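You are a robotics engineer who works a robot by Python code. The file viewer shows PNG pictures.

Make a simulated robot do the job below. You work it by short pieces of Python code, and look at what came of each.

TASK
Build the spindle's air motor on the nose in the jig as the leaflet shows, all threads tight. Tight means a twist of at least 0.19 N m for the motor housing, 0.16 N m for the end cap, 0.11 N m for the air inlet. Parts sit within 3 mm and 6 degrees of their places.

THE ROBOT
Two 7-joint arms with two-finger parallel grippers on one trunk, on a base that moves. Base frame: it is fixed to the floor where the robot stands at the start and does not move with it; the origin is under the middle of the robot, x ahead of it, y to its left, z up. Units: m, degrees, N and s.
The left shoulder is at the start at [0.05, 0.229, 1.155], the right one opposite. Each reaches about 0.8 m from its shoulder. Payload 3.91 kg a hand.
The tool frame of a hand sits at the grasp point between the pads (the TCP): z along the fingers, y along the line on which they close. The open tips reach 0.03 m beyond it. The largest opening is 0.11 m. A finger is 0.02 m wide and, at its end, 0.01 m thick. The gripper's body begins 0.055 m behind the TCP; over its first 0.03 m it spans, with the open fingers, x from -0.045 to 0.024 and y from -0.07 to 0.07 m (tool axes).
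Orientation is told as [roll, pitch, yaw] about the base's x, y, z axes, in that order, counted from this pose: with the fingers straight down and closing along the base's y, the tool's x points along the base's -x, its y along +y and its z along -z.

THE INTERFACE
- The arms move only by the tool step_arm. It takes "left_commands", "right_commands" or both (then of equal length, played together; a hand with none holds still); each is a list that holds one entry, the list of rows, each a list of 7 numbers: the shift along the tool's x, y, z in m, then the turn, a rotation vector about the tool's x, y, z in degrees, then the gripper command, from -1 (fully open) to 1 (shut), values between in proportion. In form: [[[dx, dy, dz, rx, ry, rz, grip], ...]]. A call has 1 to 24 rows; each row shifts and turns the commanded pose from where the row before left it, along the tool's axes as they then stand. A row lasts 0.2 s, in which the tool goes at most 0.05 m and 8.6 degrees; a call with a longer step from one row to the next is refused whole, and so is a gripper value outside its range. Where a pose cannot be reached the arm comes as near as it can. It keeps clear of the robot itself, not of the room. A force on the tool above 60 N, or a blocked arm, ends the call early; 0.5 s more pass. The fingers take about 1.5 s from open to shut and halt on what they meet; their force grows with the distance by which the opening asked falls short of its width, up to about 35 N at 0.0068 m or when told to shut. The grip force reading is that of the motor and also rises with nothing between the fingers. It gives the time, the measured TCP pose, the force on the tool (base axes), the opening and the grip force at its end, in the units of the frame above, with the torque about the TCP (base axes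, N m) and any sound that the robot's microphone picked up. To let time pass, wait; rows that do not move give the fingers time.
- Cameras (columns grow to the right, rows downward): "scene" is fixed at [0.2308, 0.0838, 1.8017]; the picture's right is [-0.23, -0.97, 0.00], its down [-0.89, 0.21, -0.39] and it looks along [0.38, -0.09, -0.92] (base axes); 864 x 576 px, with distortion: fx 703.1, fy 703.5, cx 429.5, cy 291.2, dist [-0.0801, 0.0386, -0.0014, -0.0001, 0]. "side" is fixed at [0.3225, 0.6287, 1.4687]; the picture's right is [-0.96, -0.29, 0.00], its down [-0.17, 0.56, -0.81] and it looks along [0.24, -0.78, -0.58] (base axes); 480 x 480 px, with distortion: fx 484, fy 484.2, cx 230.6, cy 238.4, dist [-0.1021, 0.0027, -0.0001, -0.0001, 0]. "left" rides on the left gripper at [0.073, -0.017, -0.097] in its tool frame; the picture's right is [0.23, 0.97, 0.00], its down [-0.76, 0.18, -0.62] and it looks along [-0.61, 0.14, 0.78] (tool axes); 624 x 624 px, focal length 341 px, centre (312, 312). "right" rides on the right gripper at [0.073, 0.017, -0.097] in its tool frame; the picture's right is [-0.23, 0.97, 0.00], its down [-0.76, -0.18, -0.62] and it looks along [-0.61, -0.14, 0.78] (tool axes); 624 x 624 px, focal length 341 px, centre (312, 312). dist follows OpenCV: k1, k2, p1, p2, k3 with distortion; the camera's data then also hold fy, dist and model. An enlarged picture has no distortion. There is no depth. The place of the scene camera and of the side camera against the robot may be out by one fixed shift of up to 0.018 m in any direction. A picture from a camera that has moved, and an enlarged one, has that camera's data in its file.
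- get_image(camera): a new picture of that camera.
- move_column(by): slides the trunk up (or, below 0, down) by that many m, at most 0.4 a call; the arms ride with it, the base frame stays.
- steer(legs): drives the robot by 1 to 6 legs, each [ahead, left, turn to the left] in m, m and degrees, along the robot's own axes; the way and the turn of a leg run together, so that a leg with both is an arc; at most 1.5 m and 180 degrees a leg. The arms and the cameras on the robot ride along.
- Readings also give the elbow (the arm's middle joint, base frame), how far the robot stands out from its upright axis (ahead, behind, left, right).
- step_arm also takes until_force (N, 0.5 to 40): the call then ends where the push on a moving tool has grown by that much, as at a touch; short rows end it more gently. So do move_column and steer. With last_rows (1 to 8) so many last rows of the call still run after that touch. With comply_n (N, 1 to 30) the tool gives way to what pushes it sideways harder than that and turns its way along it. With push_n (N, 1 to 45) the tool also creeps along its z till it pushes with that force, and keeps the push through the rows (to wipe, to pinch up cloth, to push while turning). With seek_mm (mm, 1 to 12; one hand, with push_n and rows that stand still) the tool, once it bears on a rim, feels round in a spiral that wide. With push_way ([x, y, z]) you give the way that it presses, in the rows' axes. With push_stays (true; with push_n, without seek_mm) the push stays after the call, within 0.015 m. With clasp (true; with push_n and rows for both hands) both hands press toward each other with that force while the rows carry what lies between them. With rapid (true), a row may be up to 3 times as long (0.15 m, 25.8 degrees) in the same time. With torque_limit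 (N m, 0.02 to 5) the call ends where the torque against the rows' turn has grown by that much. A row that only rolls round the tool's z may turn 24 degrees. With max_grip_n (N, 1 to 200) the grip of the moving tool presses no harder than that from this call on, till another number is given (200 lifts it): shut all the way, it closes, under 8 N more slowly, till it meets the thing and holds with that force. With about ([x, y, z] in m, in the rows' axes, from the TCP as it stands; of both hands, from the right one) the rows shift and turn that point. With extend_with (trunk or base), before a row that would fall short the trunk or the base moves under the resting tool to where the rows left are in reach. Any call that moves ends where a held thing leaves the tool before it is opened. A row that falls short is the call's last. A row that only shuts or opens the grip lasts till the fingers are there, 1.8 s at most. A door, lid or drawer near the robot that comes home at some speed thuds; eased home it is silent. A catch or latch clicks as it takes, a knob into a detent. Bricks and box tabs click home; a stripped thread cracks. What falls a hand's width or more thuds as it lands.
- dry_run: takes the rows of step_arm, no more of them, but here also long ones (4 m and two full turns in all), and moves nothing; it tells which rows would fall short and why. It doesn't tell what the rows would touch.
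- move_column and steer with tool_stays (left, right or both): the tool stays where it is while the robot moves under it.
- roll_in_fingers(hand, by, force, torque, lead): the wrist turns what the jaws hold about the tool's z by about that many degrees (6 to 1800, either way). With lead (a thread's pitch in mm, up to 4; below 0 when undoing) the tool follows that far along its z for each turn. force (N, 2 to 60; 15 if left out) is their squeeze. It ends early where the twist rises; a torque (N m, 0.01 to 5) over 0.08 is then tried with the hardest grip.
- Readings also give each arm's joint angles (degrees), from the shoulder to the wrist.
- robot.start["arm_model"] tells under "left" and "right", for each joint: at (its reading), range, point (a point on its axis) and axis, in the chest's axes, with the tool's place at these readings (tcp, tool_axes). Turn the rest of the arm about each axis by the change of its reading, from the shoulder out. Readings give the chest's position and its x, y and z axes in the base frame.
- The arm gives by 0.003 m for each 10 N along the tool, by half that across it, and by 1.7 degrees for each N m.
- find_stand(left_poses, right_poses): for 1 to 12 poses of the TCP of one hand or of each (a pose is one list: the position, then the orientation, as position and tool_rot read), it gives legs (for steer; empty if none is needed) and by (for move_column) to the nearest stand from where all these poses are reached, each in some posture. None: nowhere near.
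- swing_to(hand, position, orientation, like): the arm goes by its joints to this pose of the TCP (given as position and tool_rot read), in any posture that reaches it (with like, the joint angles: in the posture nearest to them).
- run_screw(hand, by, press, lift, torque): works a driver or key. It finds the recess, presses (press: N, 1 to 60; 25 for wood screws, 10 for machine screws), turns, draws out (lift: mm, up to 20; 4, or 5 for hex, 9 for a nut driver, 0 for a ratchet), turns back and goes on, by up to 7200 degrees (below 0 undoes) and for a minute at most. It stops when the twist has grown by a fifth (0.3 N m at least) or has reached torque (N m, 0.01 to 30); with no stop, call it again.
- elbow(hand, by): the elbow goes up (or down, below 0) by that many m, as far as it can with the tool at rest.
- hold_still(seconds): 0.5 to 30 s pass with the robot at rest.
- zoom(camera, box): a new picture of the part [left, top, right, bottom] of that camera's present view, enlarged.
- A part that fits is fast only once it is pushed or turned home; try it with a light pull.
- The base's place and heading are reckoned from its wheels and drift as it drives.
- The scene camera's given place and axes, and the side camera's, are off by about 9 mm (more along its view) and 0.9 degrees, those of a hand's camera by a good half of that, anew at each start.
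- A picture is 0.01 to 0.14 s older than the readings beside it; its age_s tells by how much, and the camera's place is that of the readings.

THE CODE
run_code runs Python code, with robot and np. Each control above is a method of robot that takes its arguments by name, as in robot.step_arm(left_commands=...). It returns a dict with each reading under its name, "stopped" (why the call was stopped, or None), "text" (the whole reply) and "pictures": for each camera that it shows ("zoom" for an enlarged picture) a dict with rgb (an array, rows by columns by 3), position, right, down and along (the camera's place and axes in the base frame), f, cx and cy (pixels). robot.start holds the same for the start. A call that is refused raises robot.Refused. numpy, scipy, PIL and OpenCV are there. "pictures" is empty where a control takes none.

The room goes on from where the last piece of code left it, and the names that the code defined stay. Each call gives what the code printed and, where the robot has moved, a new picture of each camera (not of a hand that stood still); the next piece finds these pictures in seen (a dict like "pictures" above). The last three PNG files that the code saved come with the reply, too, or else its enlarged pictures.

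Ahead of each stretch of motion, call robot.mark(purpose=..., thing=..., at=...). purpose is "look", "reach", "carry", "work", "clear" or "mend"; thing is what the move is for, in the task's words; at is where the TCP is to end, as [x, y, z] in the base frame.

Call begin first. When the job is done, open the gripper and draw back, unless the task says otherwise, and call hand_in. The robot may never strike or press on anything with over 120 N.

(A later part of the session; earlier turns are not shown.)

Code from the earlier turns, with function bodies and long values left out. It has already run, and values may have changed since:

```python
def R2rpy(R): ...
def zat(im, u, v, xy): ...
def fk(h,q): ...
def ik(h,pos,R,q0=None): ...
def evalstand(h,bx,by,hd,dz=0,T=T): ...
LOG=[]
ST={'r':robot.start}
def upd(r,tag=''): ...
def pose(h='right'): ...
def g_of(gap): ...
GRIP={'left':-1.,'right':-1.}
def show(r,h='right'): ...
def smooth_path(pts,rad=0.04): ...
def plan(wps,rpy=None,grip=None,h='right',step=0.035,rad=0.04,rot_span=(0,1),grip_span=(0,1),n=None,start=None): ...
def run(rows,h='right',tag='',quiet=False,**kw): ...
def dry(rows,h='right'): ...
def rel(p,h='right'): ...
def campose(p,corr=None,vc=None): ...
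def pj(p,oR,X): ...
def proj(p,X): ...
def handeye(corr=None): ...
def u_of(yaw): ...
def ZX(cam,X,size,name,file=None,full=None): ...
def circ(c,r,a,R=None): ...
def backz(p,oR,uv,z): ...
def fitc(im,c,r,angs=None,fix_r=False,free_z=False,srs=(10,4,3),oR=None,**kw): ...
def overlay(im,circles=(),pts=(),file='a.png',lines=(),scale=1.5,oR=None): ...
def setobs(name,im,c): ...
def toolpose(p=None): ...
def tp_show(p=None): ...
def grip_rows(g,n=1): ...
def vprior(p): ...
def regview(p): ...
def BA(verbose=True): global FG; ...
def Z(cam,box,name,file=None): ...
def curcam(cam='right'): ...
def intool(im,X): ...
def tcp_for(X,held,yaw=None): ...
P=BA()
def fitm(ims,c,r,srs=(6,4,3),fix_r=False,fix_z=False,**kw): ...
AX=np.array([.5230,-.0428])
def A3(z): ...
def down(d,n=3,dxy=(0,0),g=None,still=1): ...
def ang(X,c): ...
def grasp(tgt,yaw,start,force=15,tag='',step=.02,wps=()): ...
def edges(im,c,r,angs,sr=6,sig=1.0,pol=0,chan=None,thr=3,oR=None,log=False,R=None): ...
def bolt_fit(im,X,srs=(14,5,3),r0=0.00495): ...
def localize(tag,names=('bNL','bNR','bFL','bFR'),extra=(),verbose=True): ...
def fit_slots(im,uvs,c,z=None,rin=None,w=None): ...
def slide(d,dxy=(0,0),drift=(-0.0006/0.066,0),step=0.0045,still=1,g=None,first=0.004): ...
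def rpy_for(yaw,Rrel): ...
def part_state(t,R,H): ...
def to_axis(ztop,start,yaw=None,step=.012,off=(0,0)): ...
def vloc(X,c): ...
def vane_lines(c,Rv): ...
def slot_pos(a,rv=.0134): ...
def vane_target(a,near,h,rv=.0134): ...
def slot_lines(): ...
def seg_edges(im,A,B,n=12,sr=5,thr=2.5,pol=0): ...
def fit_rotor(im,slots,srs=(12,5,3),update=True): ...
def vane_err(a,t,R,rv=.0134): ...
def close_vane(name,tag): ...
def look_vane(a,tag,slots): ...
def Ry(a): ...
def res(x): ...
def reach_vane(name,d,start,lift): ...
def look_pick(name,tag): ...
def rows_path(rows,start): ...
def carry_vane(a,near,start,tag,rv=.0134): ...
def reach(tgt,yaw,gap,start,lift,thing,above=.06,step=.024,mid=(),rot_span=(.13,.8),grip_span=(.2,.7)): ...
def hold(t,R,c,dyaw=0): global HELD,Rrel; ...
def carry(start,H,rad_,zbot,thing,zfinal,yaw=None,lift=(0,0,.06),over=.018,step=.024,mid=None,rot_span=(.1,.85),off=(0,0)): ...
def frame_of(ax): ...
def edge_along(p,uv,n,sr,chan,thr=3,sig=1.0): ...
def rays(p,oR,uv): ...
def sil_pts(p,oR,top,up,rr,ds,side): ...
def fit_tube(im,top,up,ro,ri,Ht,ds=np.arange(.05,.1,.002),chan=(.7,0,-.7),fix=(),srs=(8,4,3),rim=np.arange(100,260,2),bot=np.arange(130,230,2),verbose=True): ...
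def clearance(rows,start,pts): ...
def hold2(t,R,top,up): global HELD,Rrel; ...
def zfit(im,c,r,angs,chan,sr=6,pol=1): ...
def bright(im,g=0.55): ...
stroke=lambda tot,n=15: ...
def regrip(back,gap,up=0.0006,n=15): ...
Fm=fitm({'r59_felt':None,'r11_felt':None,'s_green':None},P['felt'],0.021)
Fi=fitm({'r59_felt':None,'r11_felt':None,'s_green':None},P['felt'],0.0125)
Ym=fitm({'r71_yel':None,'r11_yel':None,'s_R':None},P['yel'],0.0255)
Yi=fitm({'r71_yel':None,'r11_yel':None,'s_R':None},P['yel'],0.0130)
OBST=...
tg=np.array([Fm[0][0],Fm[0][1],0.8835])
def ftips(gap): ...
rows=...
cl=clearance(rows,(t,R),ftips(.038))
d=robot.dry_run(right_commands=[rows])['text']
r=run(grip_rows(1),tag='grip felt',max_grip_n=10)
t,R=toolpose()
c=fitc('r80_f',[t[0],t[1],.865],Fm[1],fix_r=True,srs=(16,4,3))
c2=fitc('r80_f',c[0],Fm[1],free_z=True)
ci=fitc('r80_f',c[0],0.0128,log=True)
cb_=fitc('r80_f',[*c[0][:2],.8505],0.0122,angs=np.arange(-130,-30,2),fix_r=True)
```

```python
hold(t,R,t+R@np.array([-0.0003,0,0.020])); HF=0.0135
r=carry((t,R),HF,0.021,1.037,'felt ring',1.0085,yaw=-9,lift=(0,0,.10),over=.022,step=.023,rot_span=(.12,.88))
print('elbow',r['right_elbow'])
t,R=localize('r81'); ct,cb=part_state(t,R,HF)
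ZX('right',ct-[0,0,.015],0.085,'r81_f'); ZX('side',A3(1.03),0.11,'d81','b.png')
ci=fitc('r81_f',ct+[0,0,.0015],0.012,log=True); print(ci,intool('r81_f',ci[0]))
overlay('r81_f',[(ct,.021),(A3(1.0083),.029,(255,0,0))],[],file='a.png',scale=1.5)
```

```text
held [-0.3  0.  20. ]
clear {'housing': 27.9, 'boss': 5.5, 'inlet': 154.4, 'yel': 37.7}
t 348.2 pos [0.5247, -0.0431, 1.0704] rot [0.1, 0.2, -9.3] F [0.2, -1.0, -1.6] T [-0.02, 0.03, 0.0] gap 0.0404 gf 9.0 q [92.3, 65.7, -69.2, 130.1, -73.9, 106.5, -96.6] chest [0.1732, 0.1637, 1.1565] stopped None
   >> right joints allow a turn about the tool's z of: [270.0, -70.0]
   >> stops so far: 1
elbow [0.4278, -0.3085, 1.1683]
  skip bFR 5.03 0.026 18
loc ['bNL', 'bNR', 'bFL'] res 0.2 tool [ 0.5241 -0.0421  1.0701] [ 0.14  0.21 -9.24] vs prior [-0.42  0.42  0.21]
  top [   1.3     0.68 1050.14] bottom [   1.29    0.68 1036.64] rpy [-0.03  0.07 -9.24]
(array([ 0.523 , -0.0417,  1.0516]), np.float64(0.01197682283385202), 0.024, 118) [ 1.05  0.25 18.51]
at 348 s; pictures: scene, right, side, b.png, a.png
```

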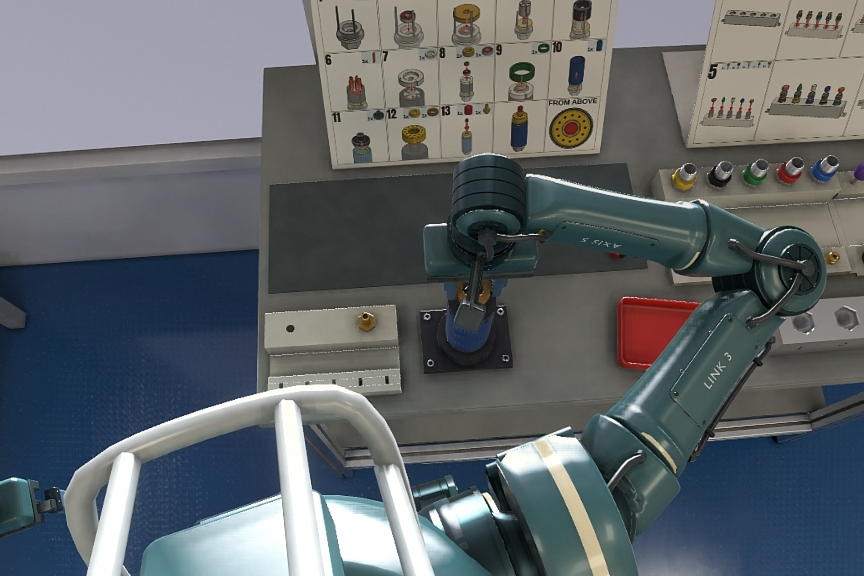

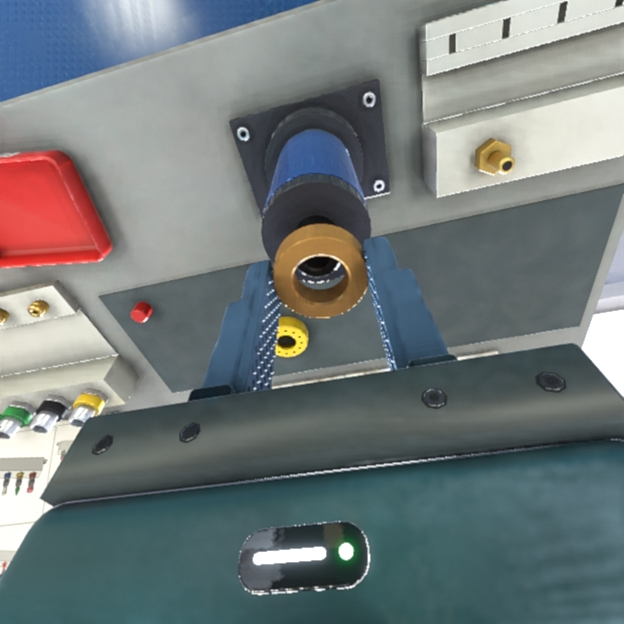

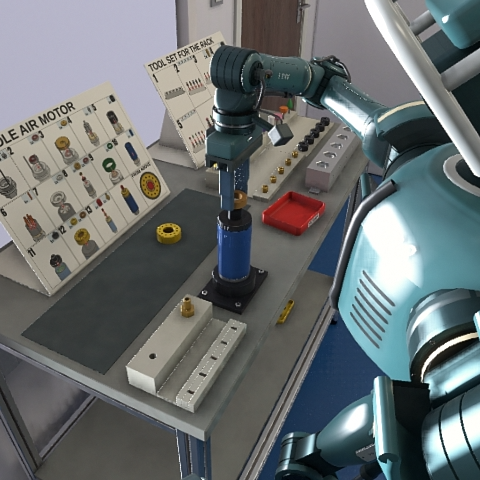

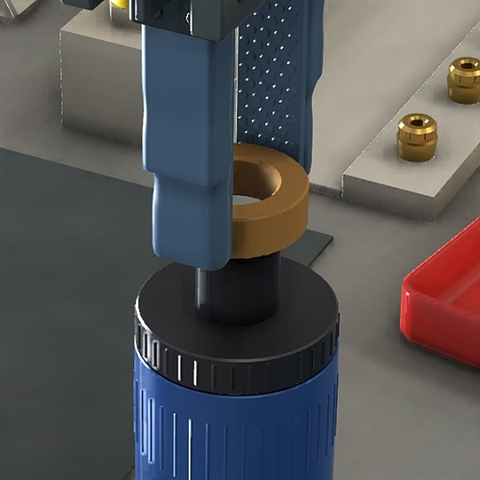

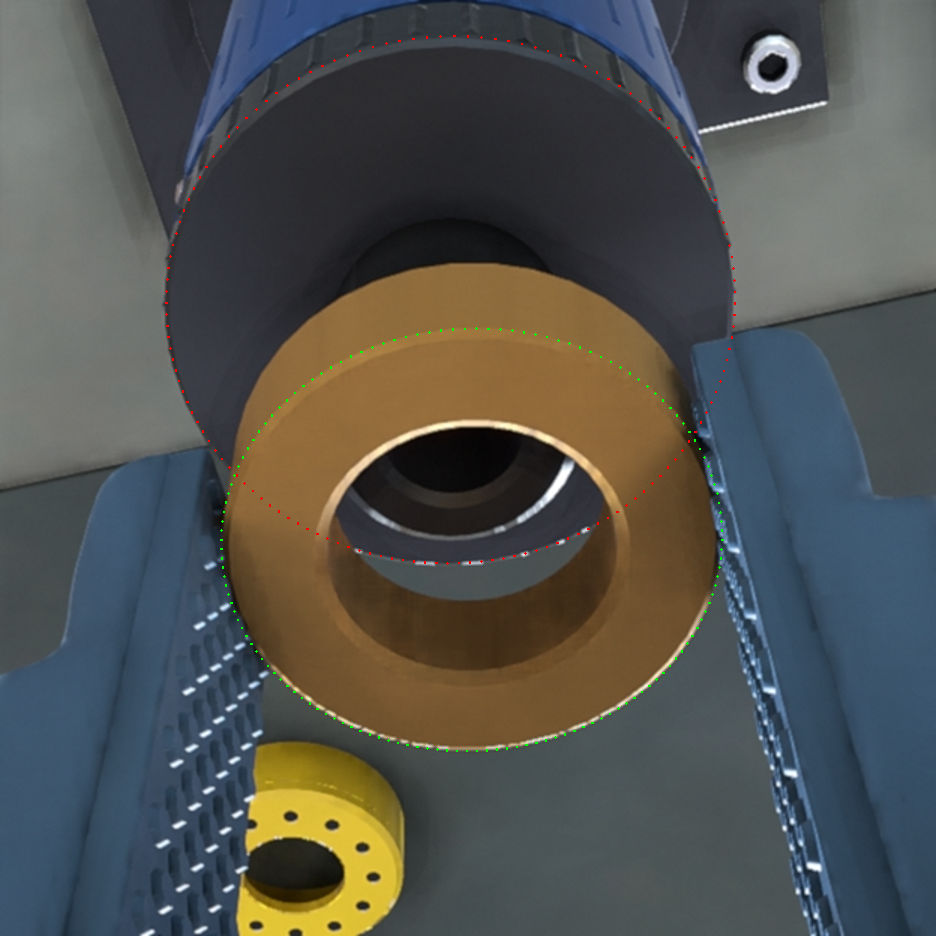

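```python
r=run(slide(0.0295,(-0.0011,-0.0006),first=0.002,step=.004),tag='felt down',until_force=5)
t,R=localize('r82'); ct,cb=part_state(t,R,HF)
ZX('right',ct-[0,0,.005],0.085,'r82_f','a.png'); ZX('side',A3(1.02),0.11,'d82','b.png')
print(fitc('r82_f',ct,0.0209,free_z=True))
```

```text
t 350.3 pos [0.5223, -0.0429, 1.0421] rot [0.3, 0.2, -9.2] F [0.1, 0.0, 3.3] T [-0.01, 0.01, 0.03] gap 0.0404 gf 8.9 q [88.3, 67.3, -70.9, 132.3, -78.3, 103.2, -97.2] chest [0.1731, 0.1638, 1.1566] stopped None
   >> right joints allow a turn about the tool's z of: [270.0, -70.0]
   >> stops so far: 1
  skip bFR 4.91 0.04 26
loc ['bNL', 'bNR', 'bFL'] res 0.2 tool [ 0.5223 -0.0425  1.0418] [ 0.19  0.2  -9.22] vs prior [-0.33  0.05  0.13]
  top [  -0.42    0.36 1021.84] bottom [  -0.43    0.37 1008.34] rpy [ 0.01  0.06 -9.22]
(array([ 0.5227, -0.0425,  1.0211]), 0.0209, 0.055, 95)
at 350 s; pictures: scene, right, side, a.png, b.png
```

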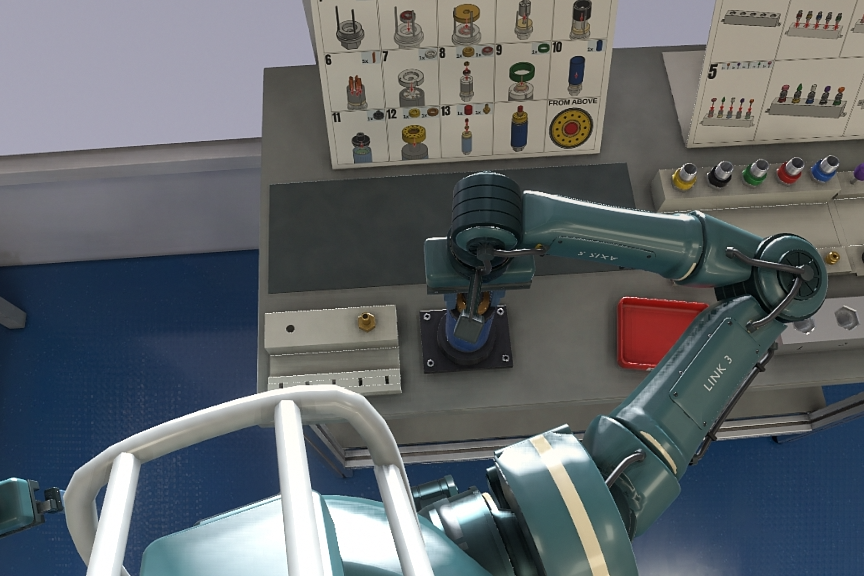

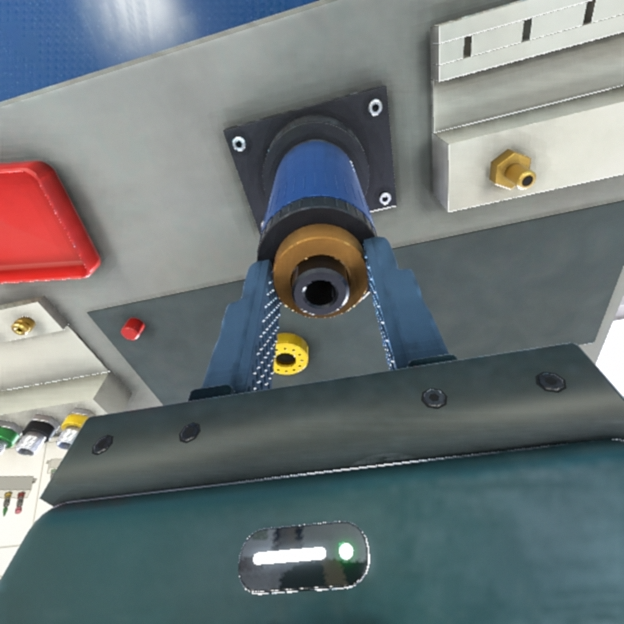

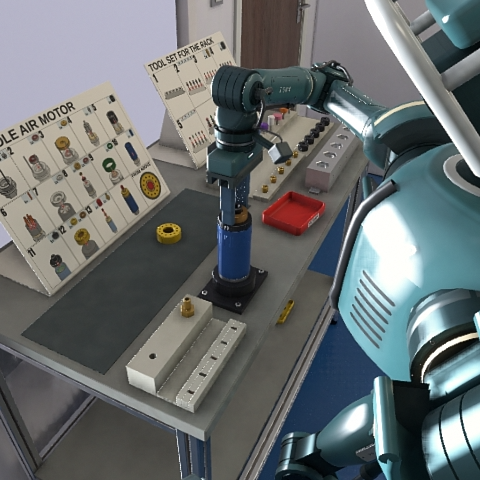

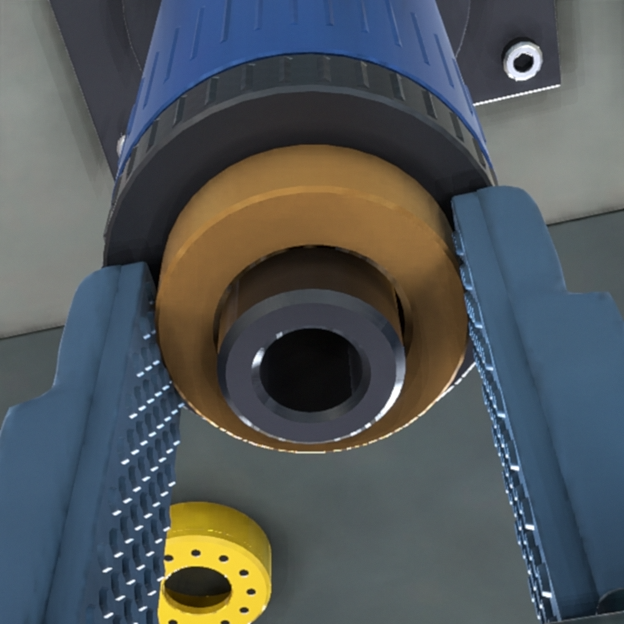

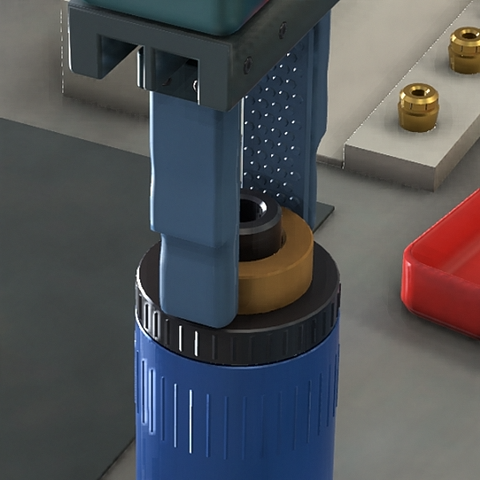

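```python
robot.mark(purpose='clear',thing='felt ring',at=(t+[0,0,.04]).tolist())
r=run(grip_rows(g_of(0.052)),tag='open felt',quiet=True)
Y=np.array([0.7027,-0.1531,0.8695])
OBST.pop('yel')
r=reach([Y[0],Y[1],0.886],-9,0.068,(t,R),[0,0,.058],'yellow cover',above=.07,mid=[[0.60,-0.09,1.07]],step=.024)
print('elbow',r['right_elbow'])
ZX('right',Y,0.09,'r83_y','a.png'); tp_show(); print(fitc('r83_y',Y,0.026))
ZX('scene',A3(1.0),0.09,'s83','b.png'); ZX('side',A3(1.0),0.11,'d83','c.png')
```

```text
t 355.2 pos [0.7026, -0.1534, 0.886] rot [-0.3, 0.0, -9.2] F [0.1, -0.5, 0.1] T [0.01, -0.02, -0.01] gap 0.0676 gf 0.1 q [71.2, 61.1, -78.6, 86.9, -98.8, 84.5, -138.2] chest [0.1727, 0.1639, 1.1586] stopped None
   >> right joints allow a turn about the tool's z of: [310.0, -30.0]
   >> stops so far: 1
elbow [0.4457, -0.2966, 1.1078]
camtool [ 0.7028 -0.1534  0.8852] [-0.18  0.09 -9.16]
(array([ 0.7028, -0.1525,  0.8695]), np.float64(0.02592063234316578), 0.026, 119)
at 355 s; pictures: scene, right, side, a.png, b.png, c.png
```

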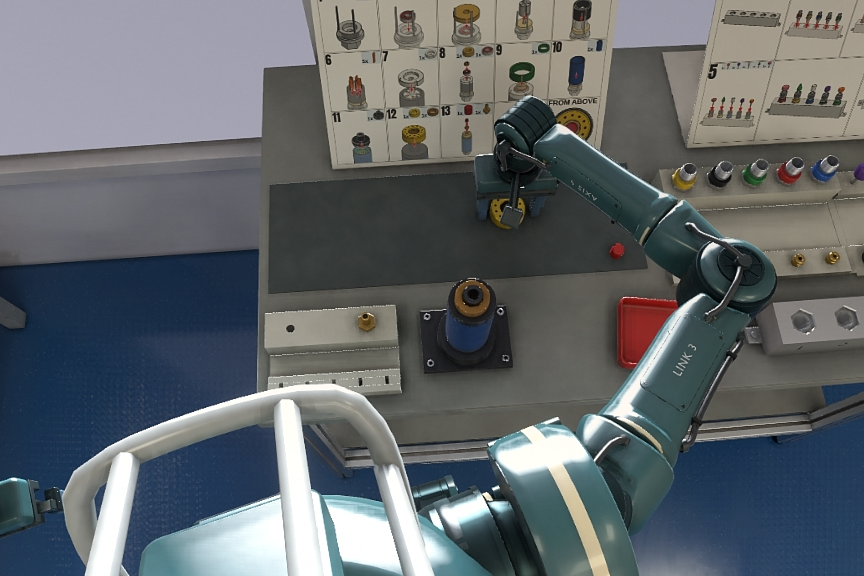

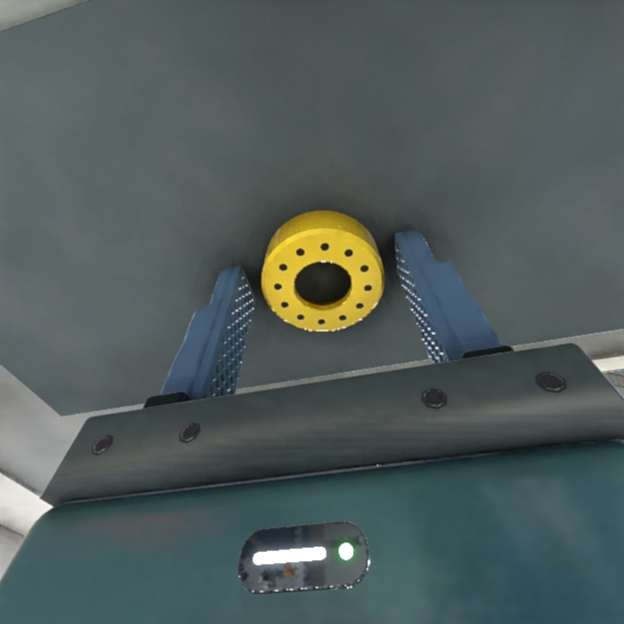

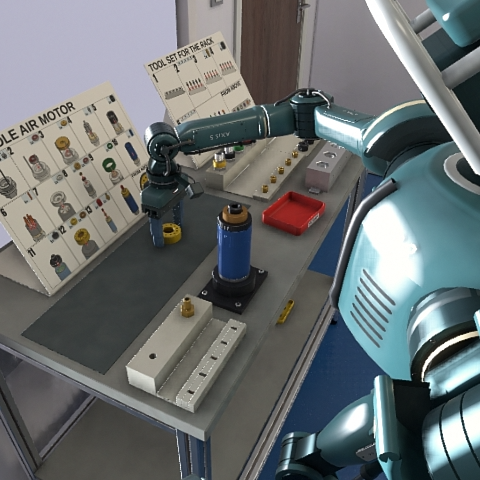

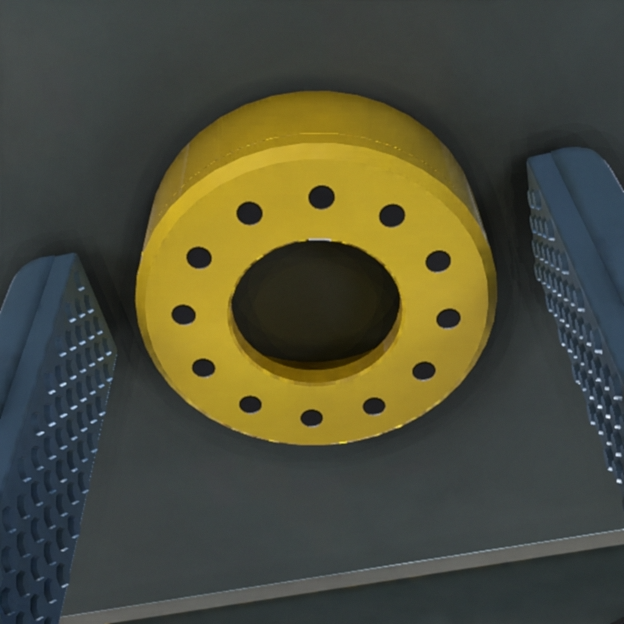

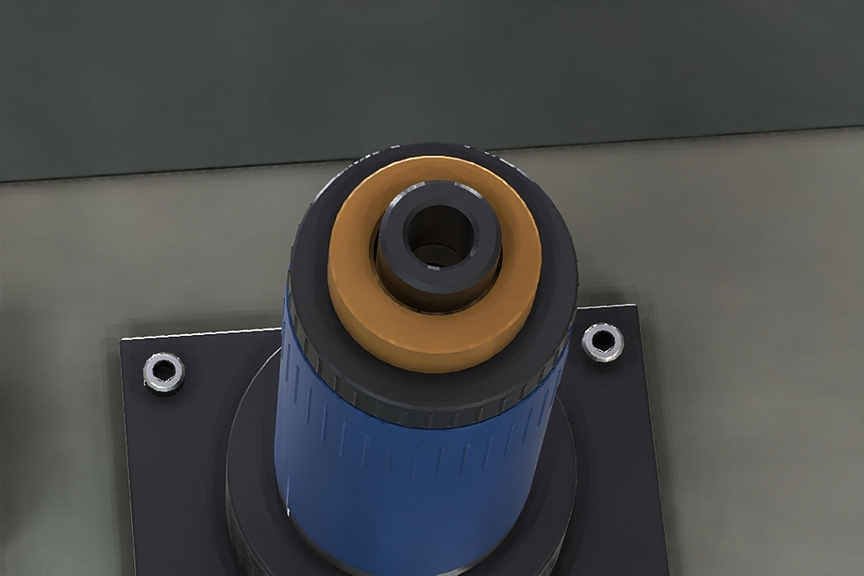

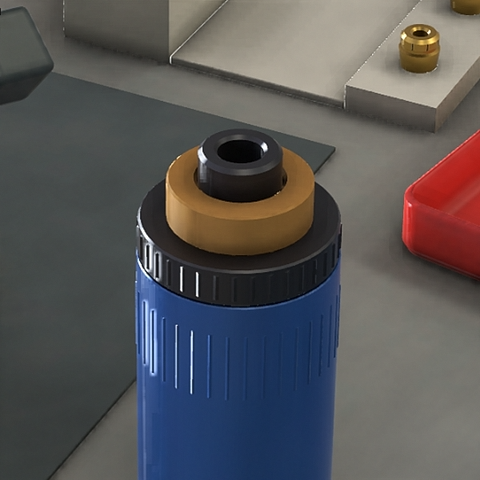

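```python
r=run(grip_rows(1),tag='grip yellow',max_grip_n=15)
ZX('right',Y,0.085,'r84_y'); t,R=toolpose(); print(t,R2rpy(R))
c=fitc('r84_y',[t[0],t[1],.8695],0.026,free_z=True,srs=(16,4,3)); print(c,intool('r84_y',c[0]))
ci=fitc('r84_y',c[0]+[0,0,.001],0.0124); print(ci,intool('r84_y',ci[0]))
cb_=fitc('r84_y',[*c[0][:2],.8505],0.026,angs=np.arange(125,215,2),fix_r=True); print(cb_,intool('r84_y',cb_[0]))
top=np.array([*((c[0][:2]+cb_[0][:2])/2),0.870])
ok=r['right_finger_gap']>.048 and np.abs(intool('r84_y',top)[:2]).max()<2
if ok:
    hold(t,R,top); HY=0.020
    r=carry((t,R),HY,0.026,1.036,'yellow cover',1.0085,yaw=-9,lift=(0,0,.11),over=.022,step=.023)
    print('elbow',r['right_elbow'])
    t,R=localize('r85'); ct,cb=part_state(t,R,HY)
    ZX('right',ct-[0,0,.015],0.085,'r85_y'); ZX('side',A3(1.03),0.11,'d85','b.png')
    c=fitc('r85_y',ct,0.026,free_z=True); print(c,intool('r85_y',c[0]))
    overlay('r85_y',[(ct,.026),(A3(1.0083),.029,(255,0,0))],[],file='a.png',scale=1.5)
```

```text
t 356.5 pos [0.7027, -0.1534, 0.8863] rot [-0.2, 0.0, -9.2] F [-0.1, 0.3, 0.4] T [0.02, -0.04, -0.04] gap 0.05 gf 13.3 q [71.2, 61.1, -78.6, 86.9, -98.7, 84.5, -138.3] chest [0.1727, 0.1639, 1.1586] stopped None
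   >> right joints allow a turn about the tool's z of: [310.0, -30.0]
   >> stops so far: 1
[ 0.7029 -0.1534  0.8855] [-0.1154  0.0853 -9.1609]
(array([ 0.7027, -0.1534,  0.8691]), 0.026, 0.036, 114) [ 0.12 -0.01 16.41]
(array([ 0.7028, -0.1535,  0.8701]), np.float64(0.012354279709309664), 0.02, 115) [ 0.1  -0.03 15.41]
(array([ 0.7033, -0.1537,  0.8505]), 0.026, 0.03, 45) [-0.5  -0.11 35.01]
held [-0.1759 -0.0827 15.506 ]
clear {'housing': 26.9, 'boss': 4.5, 'inlet': 150.3}
t 360.6 pos [0.5229, -0.0428, 1.0716] rot [-0.1, 0.1, -8.7] F [0.0, -0.1, -1.0] T [0.01, -0.02, 0.02] gap 0.05 gf 13.9 q [90.2, 65.7, -67.7, 130.9, -74.8, 106.9, -96.7] chest [0.1735, 0.1646, 1.1616] stopped None
   >> right joints allow a turn about the tool's z of: [270.0, -70.0]
   >> stops so far: 1
elbow [0.4269, -0.3115, 1.1714]
  skip bFR 4.93 0.027 20
loc ['bNL', 'bNR', 'bFL'] res 0.1 tool [ 0.5224 -0.0424  1.0708] [-0.17  0.09 -8.7 ] vs prior [-0.44 -0.12 -0.09]
  top [  -0.44    0.25 1055.33] bottom [  -0.44    0.24 1035.33] rpy [-0.05  0.01 -8.7 ]
(array([ 0.5223, -0.0424,  1.0545]), 0.026, 0.035, 105) [ 0.14 -0.01 16.29]
at 361 s; pictures: scene, right, side, b.png, a.png
```

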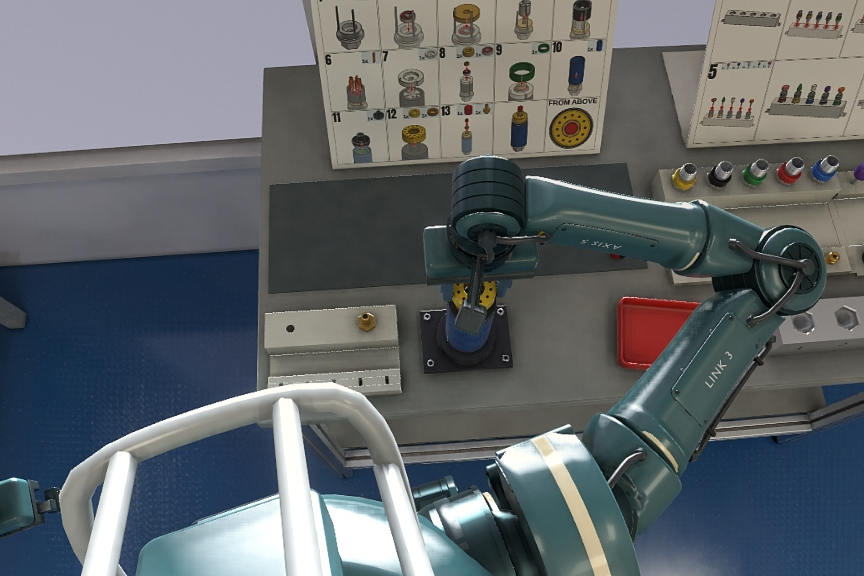

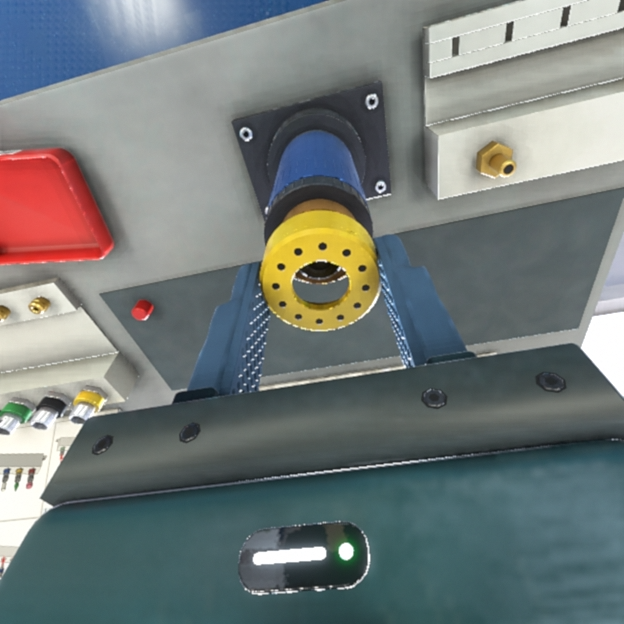

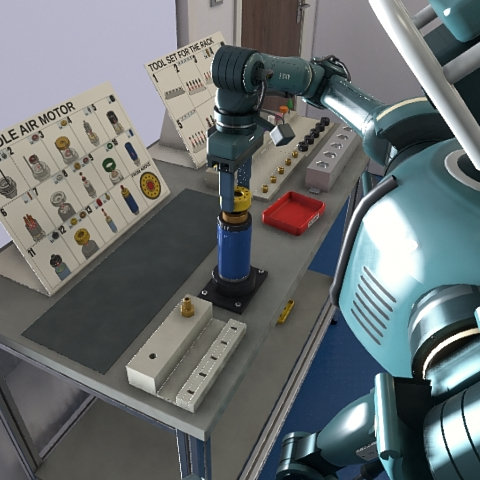

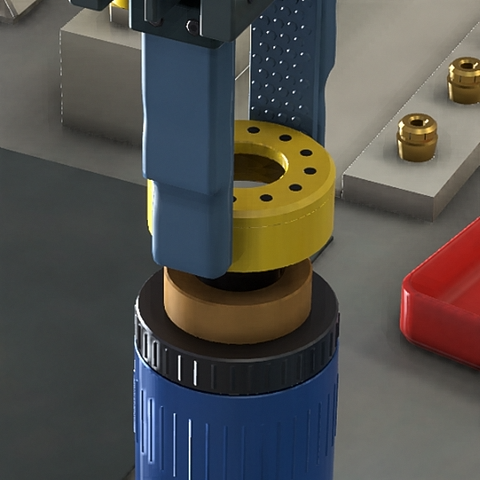

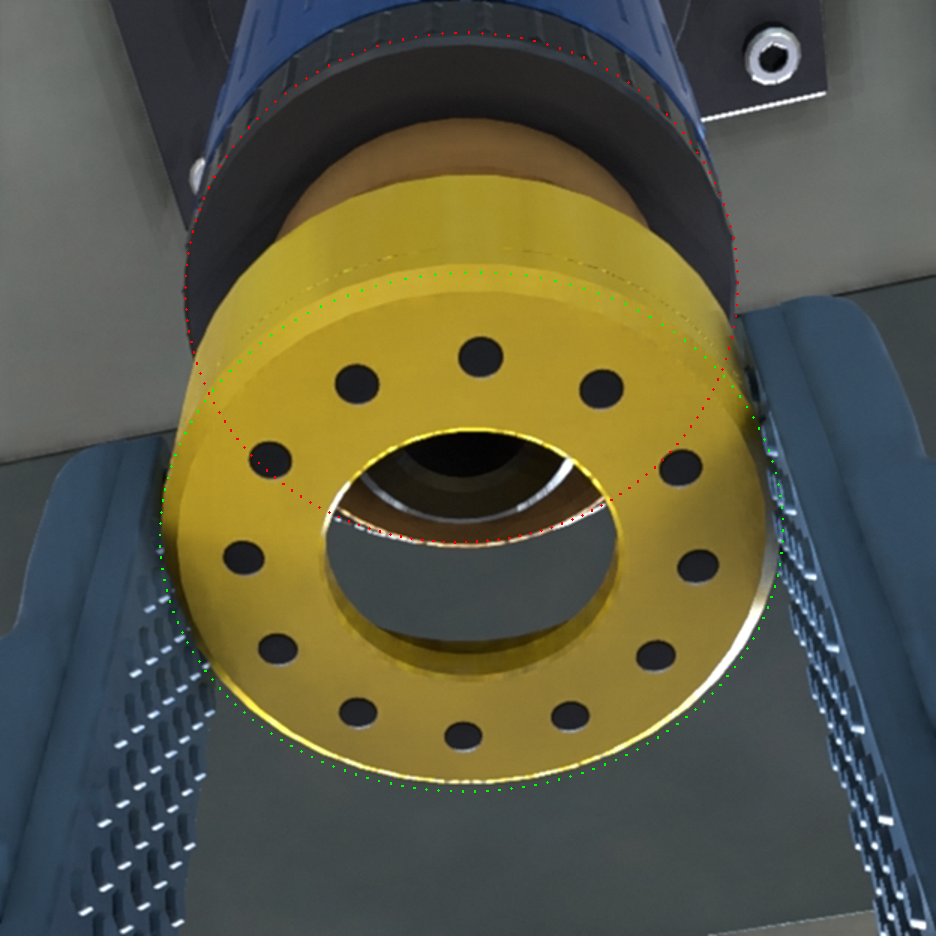

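```python
r=run(slide(0.029,(0.0002,-0.0001),first=0.002,step=.004),tag='yellow down',until_force=6)
t,R=localize('r86'); ct,cb=part_state(t,R,HY)
ZX('right',ct-[0,0,.005],0.085,'r86_y','a.png'); ZX('side',A3(1.02),0.11,'d86','b.png')
print(fitc('r86_y',ct-[0,0,.001],0.026,free_z=True))
```

```text
t 362.6 pos [0.5232, -0.0441, 1.0432] rot [-0.1, 0.0, -8.7] F [0.7, 0.8, 3.8] T [-0.04, 0.02, 0.0] gap 0.05 gf 13.3 q [86.3, 67.1, -69.5, 132.6, -79.4, 103.7, -97.6] chest [0.1734, 0.1647, 1.1617] stopped None
   >> right joints allow a turn about the tool's z of: [270.0, -70.0]
   >> heard: snap
   >> stops so far: 1
  skip bFR 4.94 0.03 25
loc ['bNL', 'bNR', 'bFL'] res 0.1 tool [ 0.5229 -0.0431  1.0432] [-0.13 -0.03 -8.68] vs prior [-0.44  0.35  0.04]
  top [   0.09   -0.45 1027.74] bottom [   0.13   -0.46 1007.74] rpy [-0.01 -0.12 -8.68]
(array([ 0.5228, -0.0431,  1.0269]), 0.026, 0.04, 103)
at 363 s; pictures: scene, right, side, a.png, b.png
```

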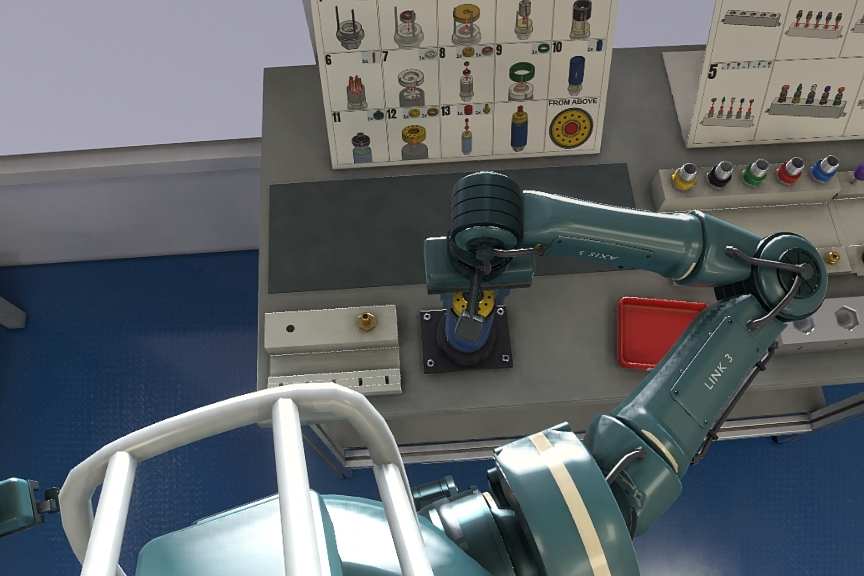

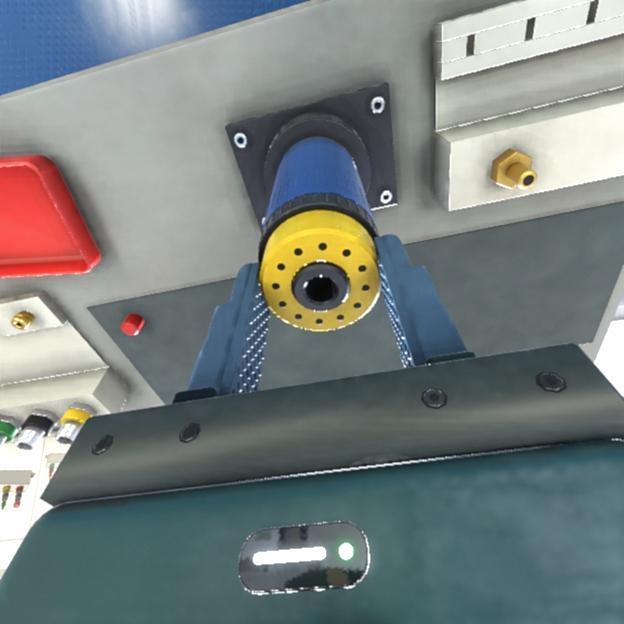

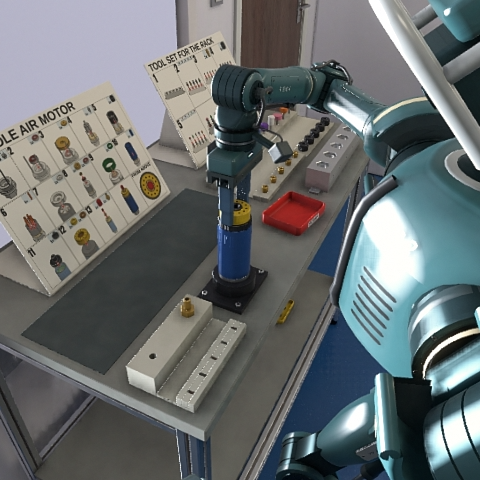

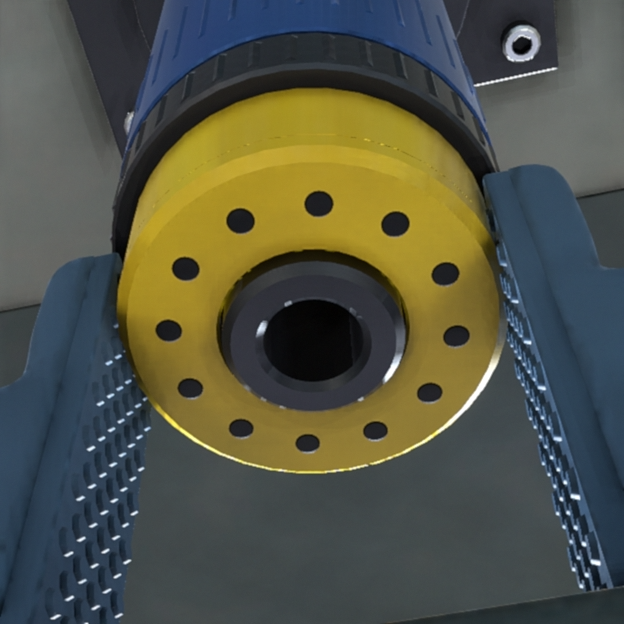

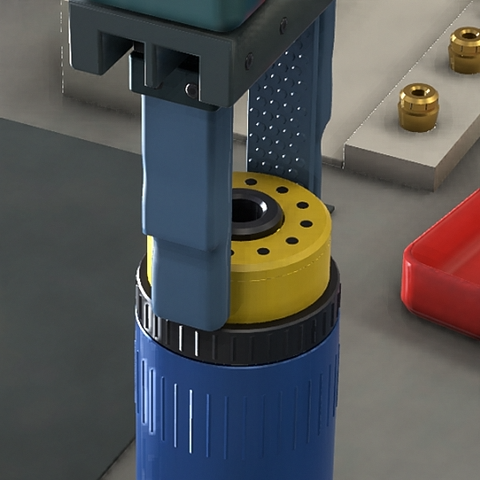

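```python
print(ST['r']['chest axes'],ST['r']['trunk travel left (down, up)'])
def armpts(q,st=None):
    st=st or ST['r']; C=np.array(st['chest axes']).T; o=np.array(st['chest position'])
    p,Rq,pts=fk('right',q); return o+C@p,[o+C@x for x in pts]
p,pts=armpts(ST['r']['right_joint angles']); print(p,ST['r']['right_position']); print(np.array(pts))
def segclear(pts):
    out=[]
    for a,b in ((pts[1],pts[3]),(pts[3],pts[5])):
        X=a+np.linspace(0,1,60)[:,None]*(b-a); dr=np.maximum(np.linalg.norm(X[:,:2]-AX,axis=1)-.02,0); dz=X[:,2]-1.031
        out.append(round(float(np.hypot(dr,np.maximum(dz,0)).min())*1000))
    return out
for tag,l in LOG:
    if tag.startswith('at ') and 'right_joint angles' in l:
        p,pts=armpts(l['right_joint angles'],{**ST['r'],**l}); print(tag,l['right_position'],l['right_joint angles'],'elbow',pts[3].round(3),'wrist',pts[5].round(3),segclear(pts))
```

```text
[[0.9921, 0.1255, 0.0001], [-0.1255, 0.9921, -0.0002], [-0.0001, 0.0002, 1.0]] [-0.382, 0.121]
[ 0.5242 -0.042   1.0434] [0.5232, -0.0441, 1.0432]
[[ 0.2437  0.0077  1.1617]
 [ 0.2517 -0.0562  1.1618]
 [ 0.2983 -0.1367  1.1594]
 [ 0.4237 -0.315   1.1599]
 [ 0.4685 -0.2317  1.1859]
 [ 0.524  -0.0413  1.2334]
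 [ 0.524  -0.0415  1.1784]]
at V5 [0.4895, 0.0764, 0.9119] [73.6, 42.7, -85.3, 133.2, -103.3, 93.7, -74.1] elbow [ 0.506 -0.221  1.088] wrist [0.49  0.079 1.101] [157, 65]
at V4 [0.4944, 0.1125, 0.9138] [76.7, 35.3, -88.3, 128.1, -102.2, 91.9, -71.7] elbow [ 0.525 -0.187  1.098] wrist [0.494 0.112 1.104] [134, 69]
at V3 [0.4943, 0.1491, 0.9154] [86.8, 27.0, -98.2, 123.2, -97.5, 83.8, -67.0] elbow [ 0.548 -0.143  1.141] wrist [0.495 0.15  1.104] [133, 94]
at V2 [0.5004, 0.185, 0.9133] [86.4, 20.4, -97.4, 117.0, -96.9, 84.1, -66.7] elbow [ 0.556 -0.109  1.139] wrist [0.501 0.185 1.104] [117, 97]
at V1 [0.5054, 0.2198, 0.913] [86.3, 13.9, -96.9, 110.5, -96.1, 83.8, -66.9] elbow [ 0.56  -0.074  1.138] wrist [0.505 0.22  1.104] [109, 102]
at silver rear plate [0.6842, 0.092, 0.8842] [83.2, 31.3, -96.0, 88.0, -95.4, 80.2, -105.2] elbow [ 0.54  -0.167  1.127] wrist [0.685 0.091 1.075] [136, 95]
at second bearing [0.7201, 0.0007, 0.8828] [83.8, 41.4, -94.5, 84.5, -94.1, 80.9, -120.4] elbow [ 0.517 -0.215  1.121] wrist [0.719 0.002 1.072] [163, 115]
at brass collar [0.6916, 0.1749, 0.8841] [83.9, 16.9, -95.2, 76.5, -94.3, 81.9, -103.6] elbow [ 0.558 -0.091  1.119] wrist [0.691 0.175 1.075] [94, 89]
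at green ring [0.6839, -0.3045, 0.884] [78.2, 73.8, -89.3, 76.2, -90.7, 79.0, -150.2] elbow [ 0.39  -0.335  1.133] wrist [ 0.684 -0.305  1.075] [257, 266]
at motor housing [0.7836, 0.1494, 0.9385] [85.5, 9.8, -86.7, 48.4, -94.8, 89.3, -125.1] elbow [ 0.56  -0.051  1.134] wrist [0.784 0.149 1.127] [104, 105]
at end cap [0.7334, -0.0714, 0.9053] [74.0, 48.0, -77.1, 81.5, -100.4, 89.5, -95.2] elbow [ 0.491 -0.246  1.102] wrist [ 0.735 -0.07   1.095] [183, 143]
at felt [0.7192, -0.2373, 0.8838] [69.8, 64.1, -75.9, 75.1, -97.3, 83.5, -82.4] elbow [ 0.429 -0.307  1.109] wrist [ 0.719 -0.236  1.073] [233, 223]
at yellow cover [0.7026, -0.1534, 0.886] [71.2, 61.1, -78.6, 86.9, -98.8, 84.5, -138.2] elbow [ 0.442 -0.297  1.109] wrist [ 0.704 -0.153  1.076] [225, 173]
at 363 s; pictures: none, as the robot has not moved
```

```python
I0=P['inlet'].copy()
ZX('right',I0-[0,0,.016],0.06,'r86_i'); ZX('side',I0-[0,0,.016],0.06,'d86_i'); ZX('scene',I0-[0,0,.016],0.06,'s86_i')
def hexl(c,af,z,ang): 
    rr=af/2/np.cos(np.pi/6); return [[c[0]+rr*np.cos(np.radians(ang+60*k)),c[1]+rr*np.sin(np.radians(ang+60*k)),z] for k in range(7)]
for im,fl,sc in(('r86_i','a.png',1.5),('d86_i','b.png',2),('s86_i','c.png',1.3)):
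    overlay(im,[(I0,.005)],[],file=fl,lines=[hexl(I0,.023,.890,-9),hexl(I0,.023,.902,-9)],scale=sc)
```

```text
at 363 s; pictures: a.png, b.png, c.png
```

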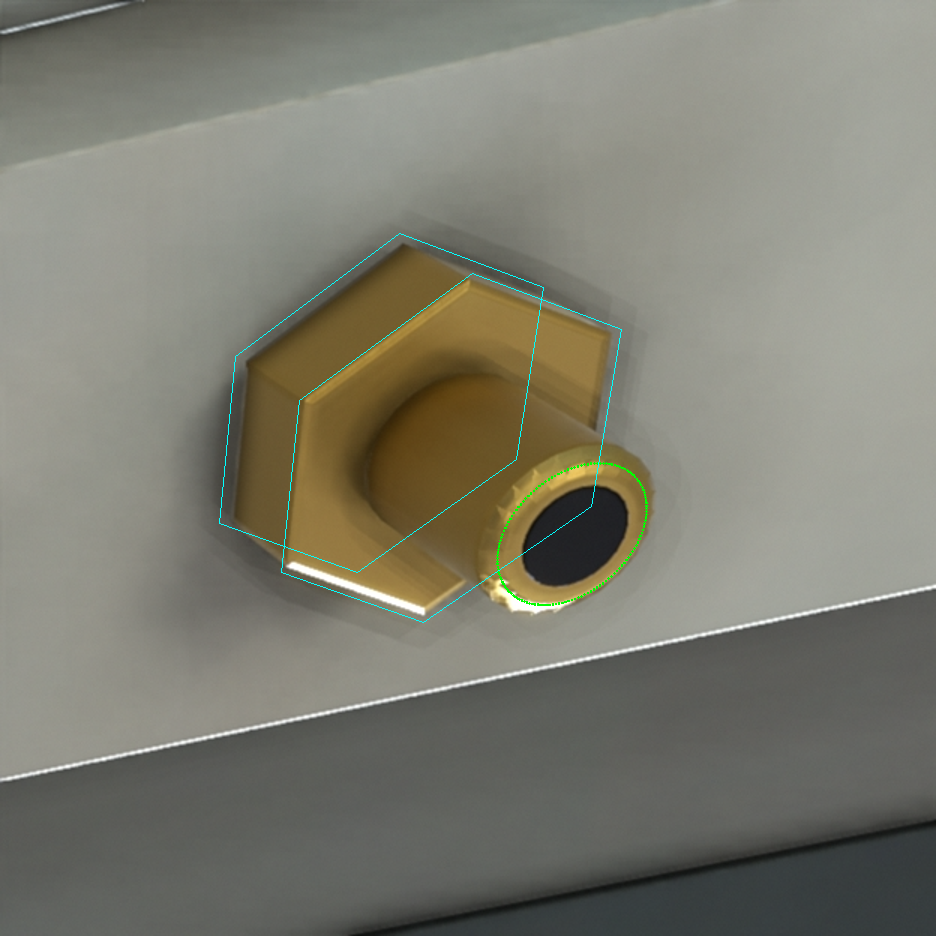

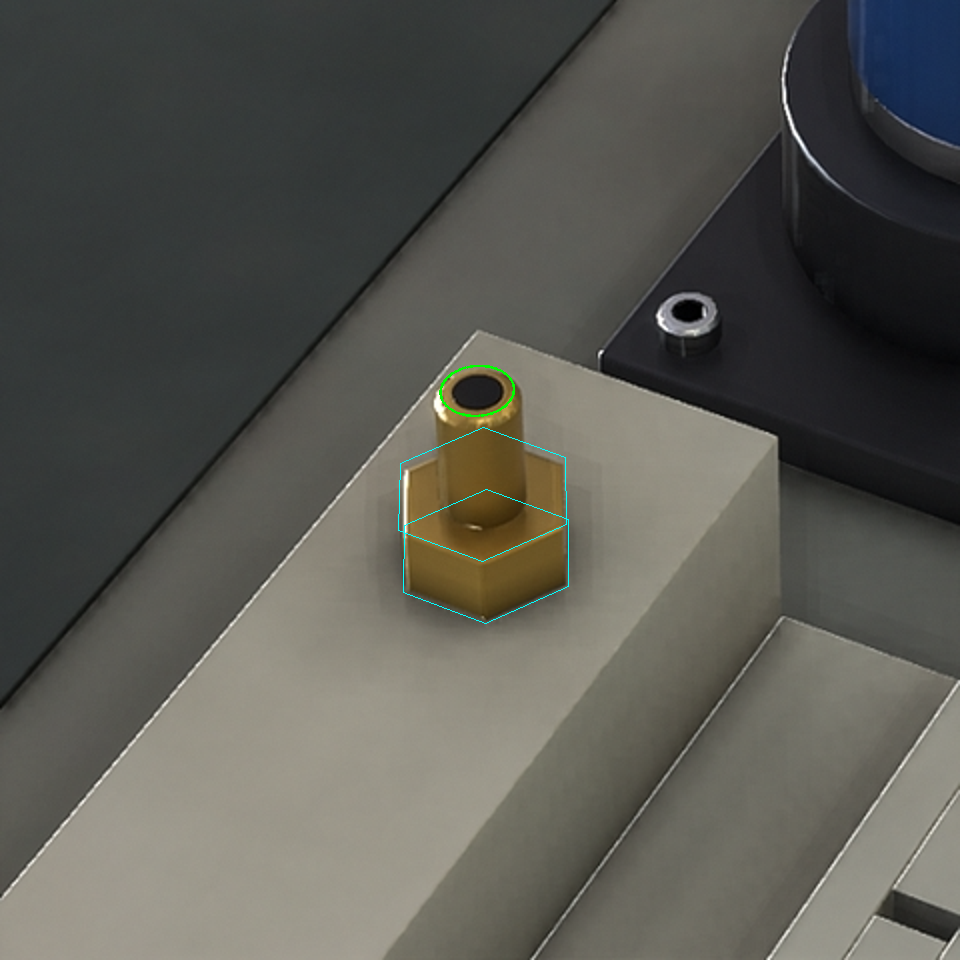

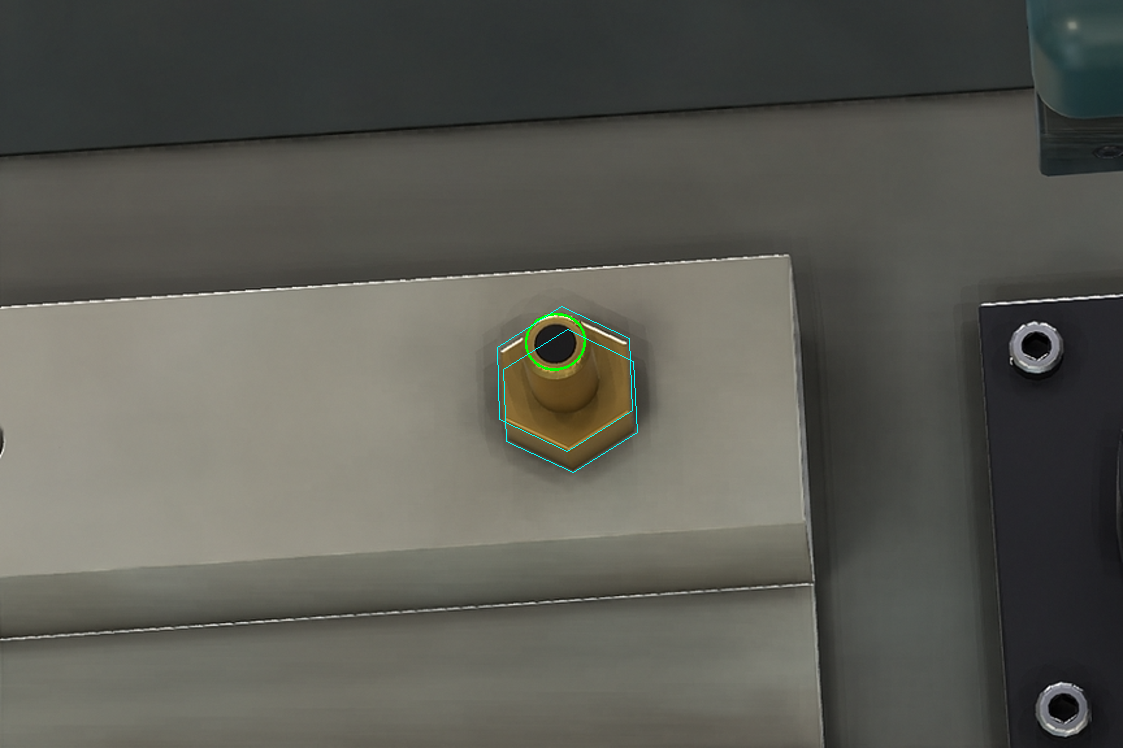

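```python
robot.mark(purpose='clear',thing='yellow cover',at=(t+[0,0,.06]).tolist())
r=run(grip_rows(g_of(0.061)),tag='open yellow',quiet=True)
r=robot.move_column(by=0.06); upd(r,'column up'); show(r); print('elbow',r['right_elbow'])
t,R=localize('r87')
tg=np.array([I0[0],I0[1],0.923])
rows_i=plan([[tg[0],tg[1],t[2]-.012],tg],rpy=[0,0,-9],grip=g_of(0.036),start=(t,R),step=.022,rad=.06,grip_span=(.1,.6))+grip_rows(g_of(.036))
OBST={'housing':(AX,.030,1.009),'cover':(AX,.0262,1.031)}
body=[[x,y,-.055] for x in(-.045,-.02,0,.024) for y in(-.075,-.04,0,.04,.075)]
print('tips',clearance(rows_i,(t,R),ftips(.061)),'body',clearance(rows_i,(t,R),body))
for p_,R_ in rows_path(rows_i,(t,R)): print(((p_-A3(0))*1000).round(0),end='; ')
print(robot.dry_run(right_commands=[rows_i])['text'])
st=ST['r']; C=np.array(st['chest axes']).T; o=np.array(st['chest position']); q=np.array(st['right_joint angles'])
for p_,R_ in rows_path(rows_i,(t,R))[1:]:
    q,e=ik('right',C.T@(p_-o),C.T@R_,q)
print(q.round(1),e,[x.round(3) for x in armpts(q)[1][3:6:2]],segclear(armpts(q)[1]))
ZX('side',A3(1.0),0.11,'d87','b.png')
```

```text
t 364.5 pos [0.5215, -0.0433, 1.1016] rot [-0.1, 0.0, -8.7] F [-0.5, 0.0, -0.3] T [-0.03, 0.0, 0.02] gap 0.061 gf 0.1 q [86.5, 67.2, -70.1, 132.8, -79.6, 103.3, -97.5] chest [0.1716, 0.1634, 1.2219] stopped None
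   >> stops so far: 1
elbow [0.4216, -0.3174, 1.2225]
  skip bFR 5.04 0.032 25
loc ['bNL', 'bNR', 'bFL'] res 0.3 tool [ 0.5223 -0.0428  1.101 ] [-0.18 -0.03 -8.69] vs prior [-0.14  0.2  -0.1 ]
tips {'housing': 55.3, 'cover': 33.9} body {'housing': 30.3, 'cover': 34.1}
[  -1.   -0. 1101.]; [   2.    7. 1100.]; [   6.   22. 1099.]; [  13.   43. 1097.]; [  19.   63. 1095.]; [  26.   83. 1093.]; [  32.  103. 1086.]; [  37.  118. 1073.]; [  40.  127. 1053.]; [  41.  130. 1032.]; [  41.  130. 1011.]; [ 41. 130. 989.]; [ 41. 130. 968.]; [ 41. 130. 947.]; [ 41. 130. 931.]; [ 41. 130. 923.]; [ 41. 130. 923.]; every row is in reach
[  70.6   39.3  -88.6  114.8 -108.3   86.4  -87.9] 1.3527379792050407e-12 [array([ 0.509, -0.207,  1.138]), array([0.564, 0.088, 1.113])] [177, 92]
at 365 s; pictures: scene, right, left, side, b.png
```

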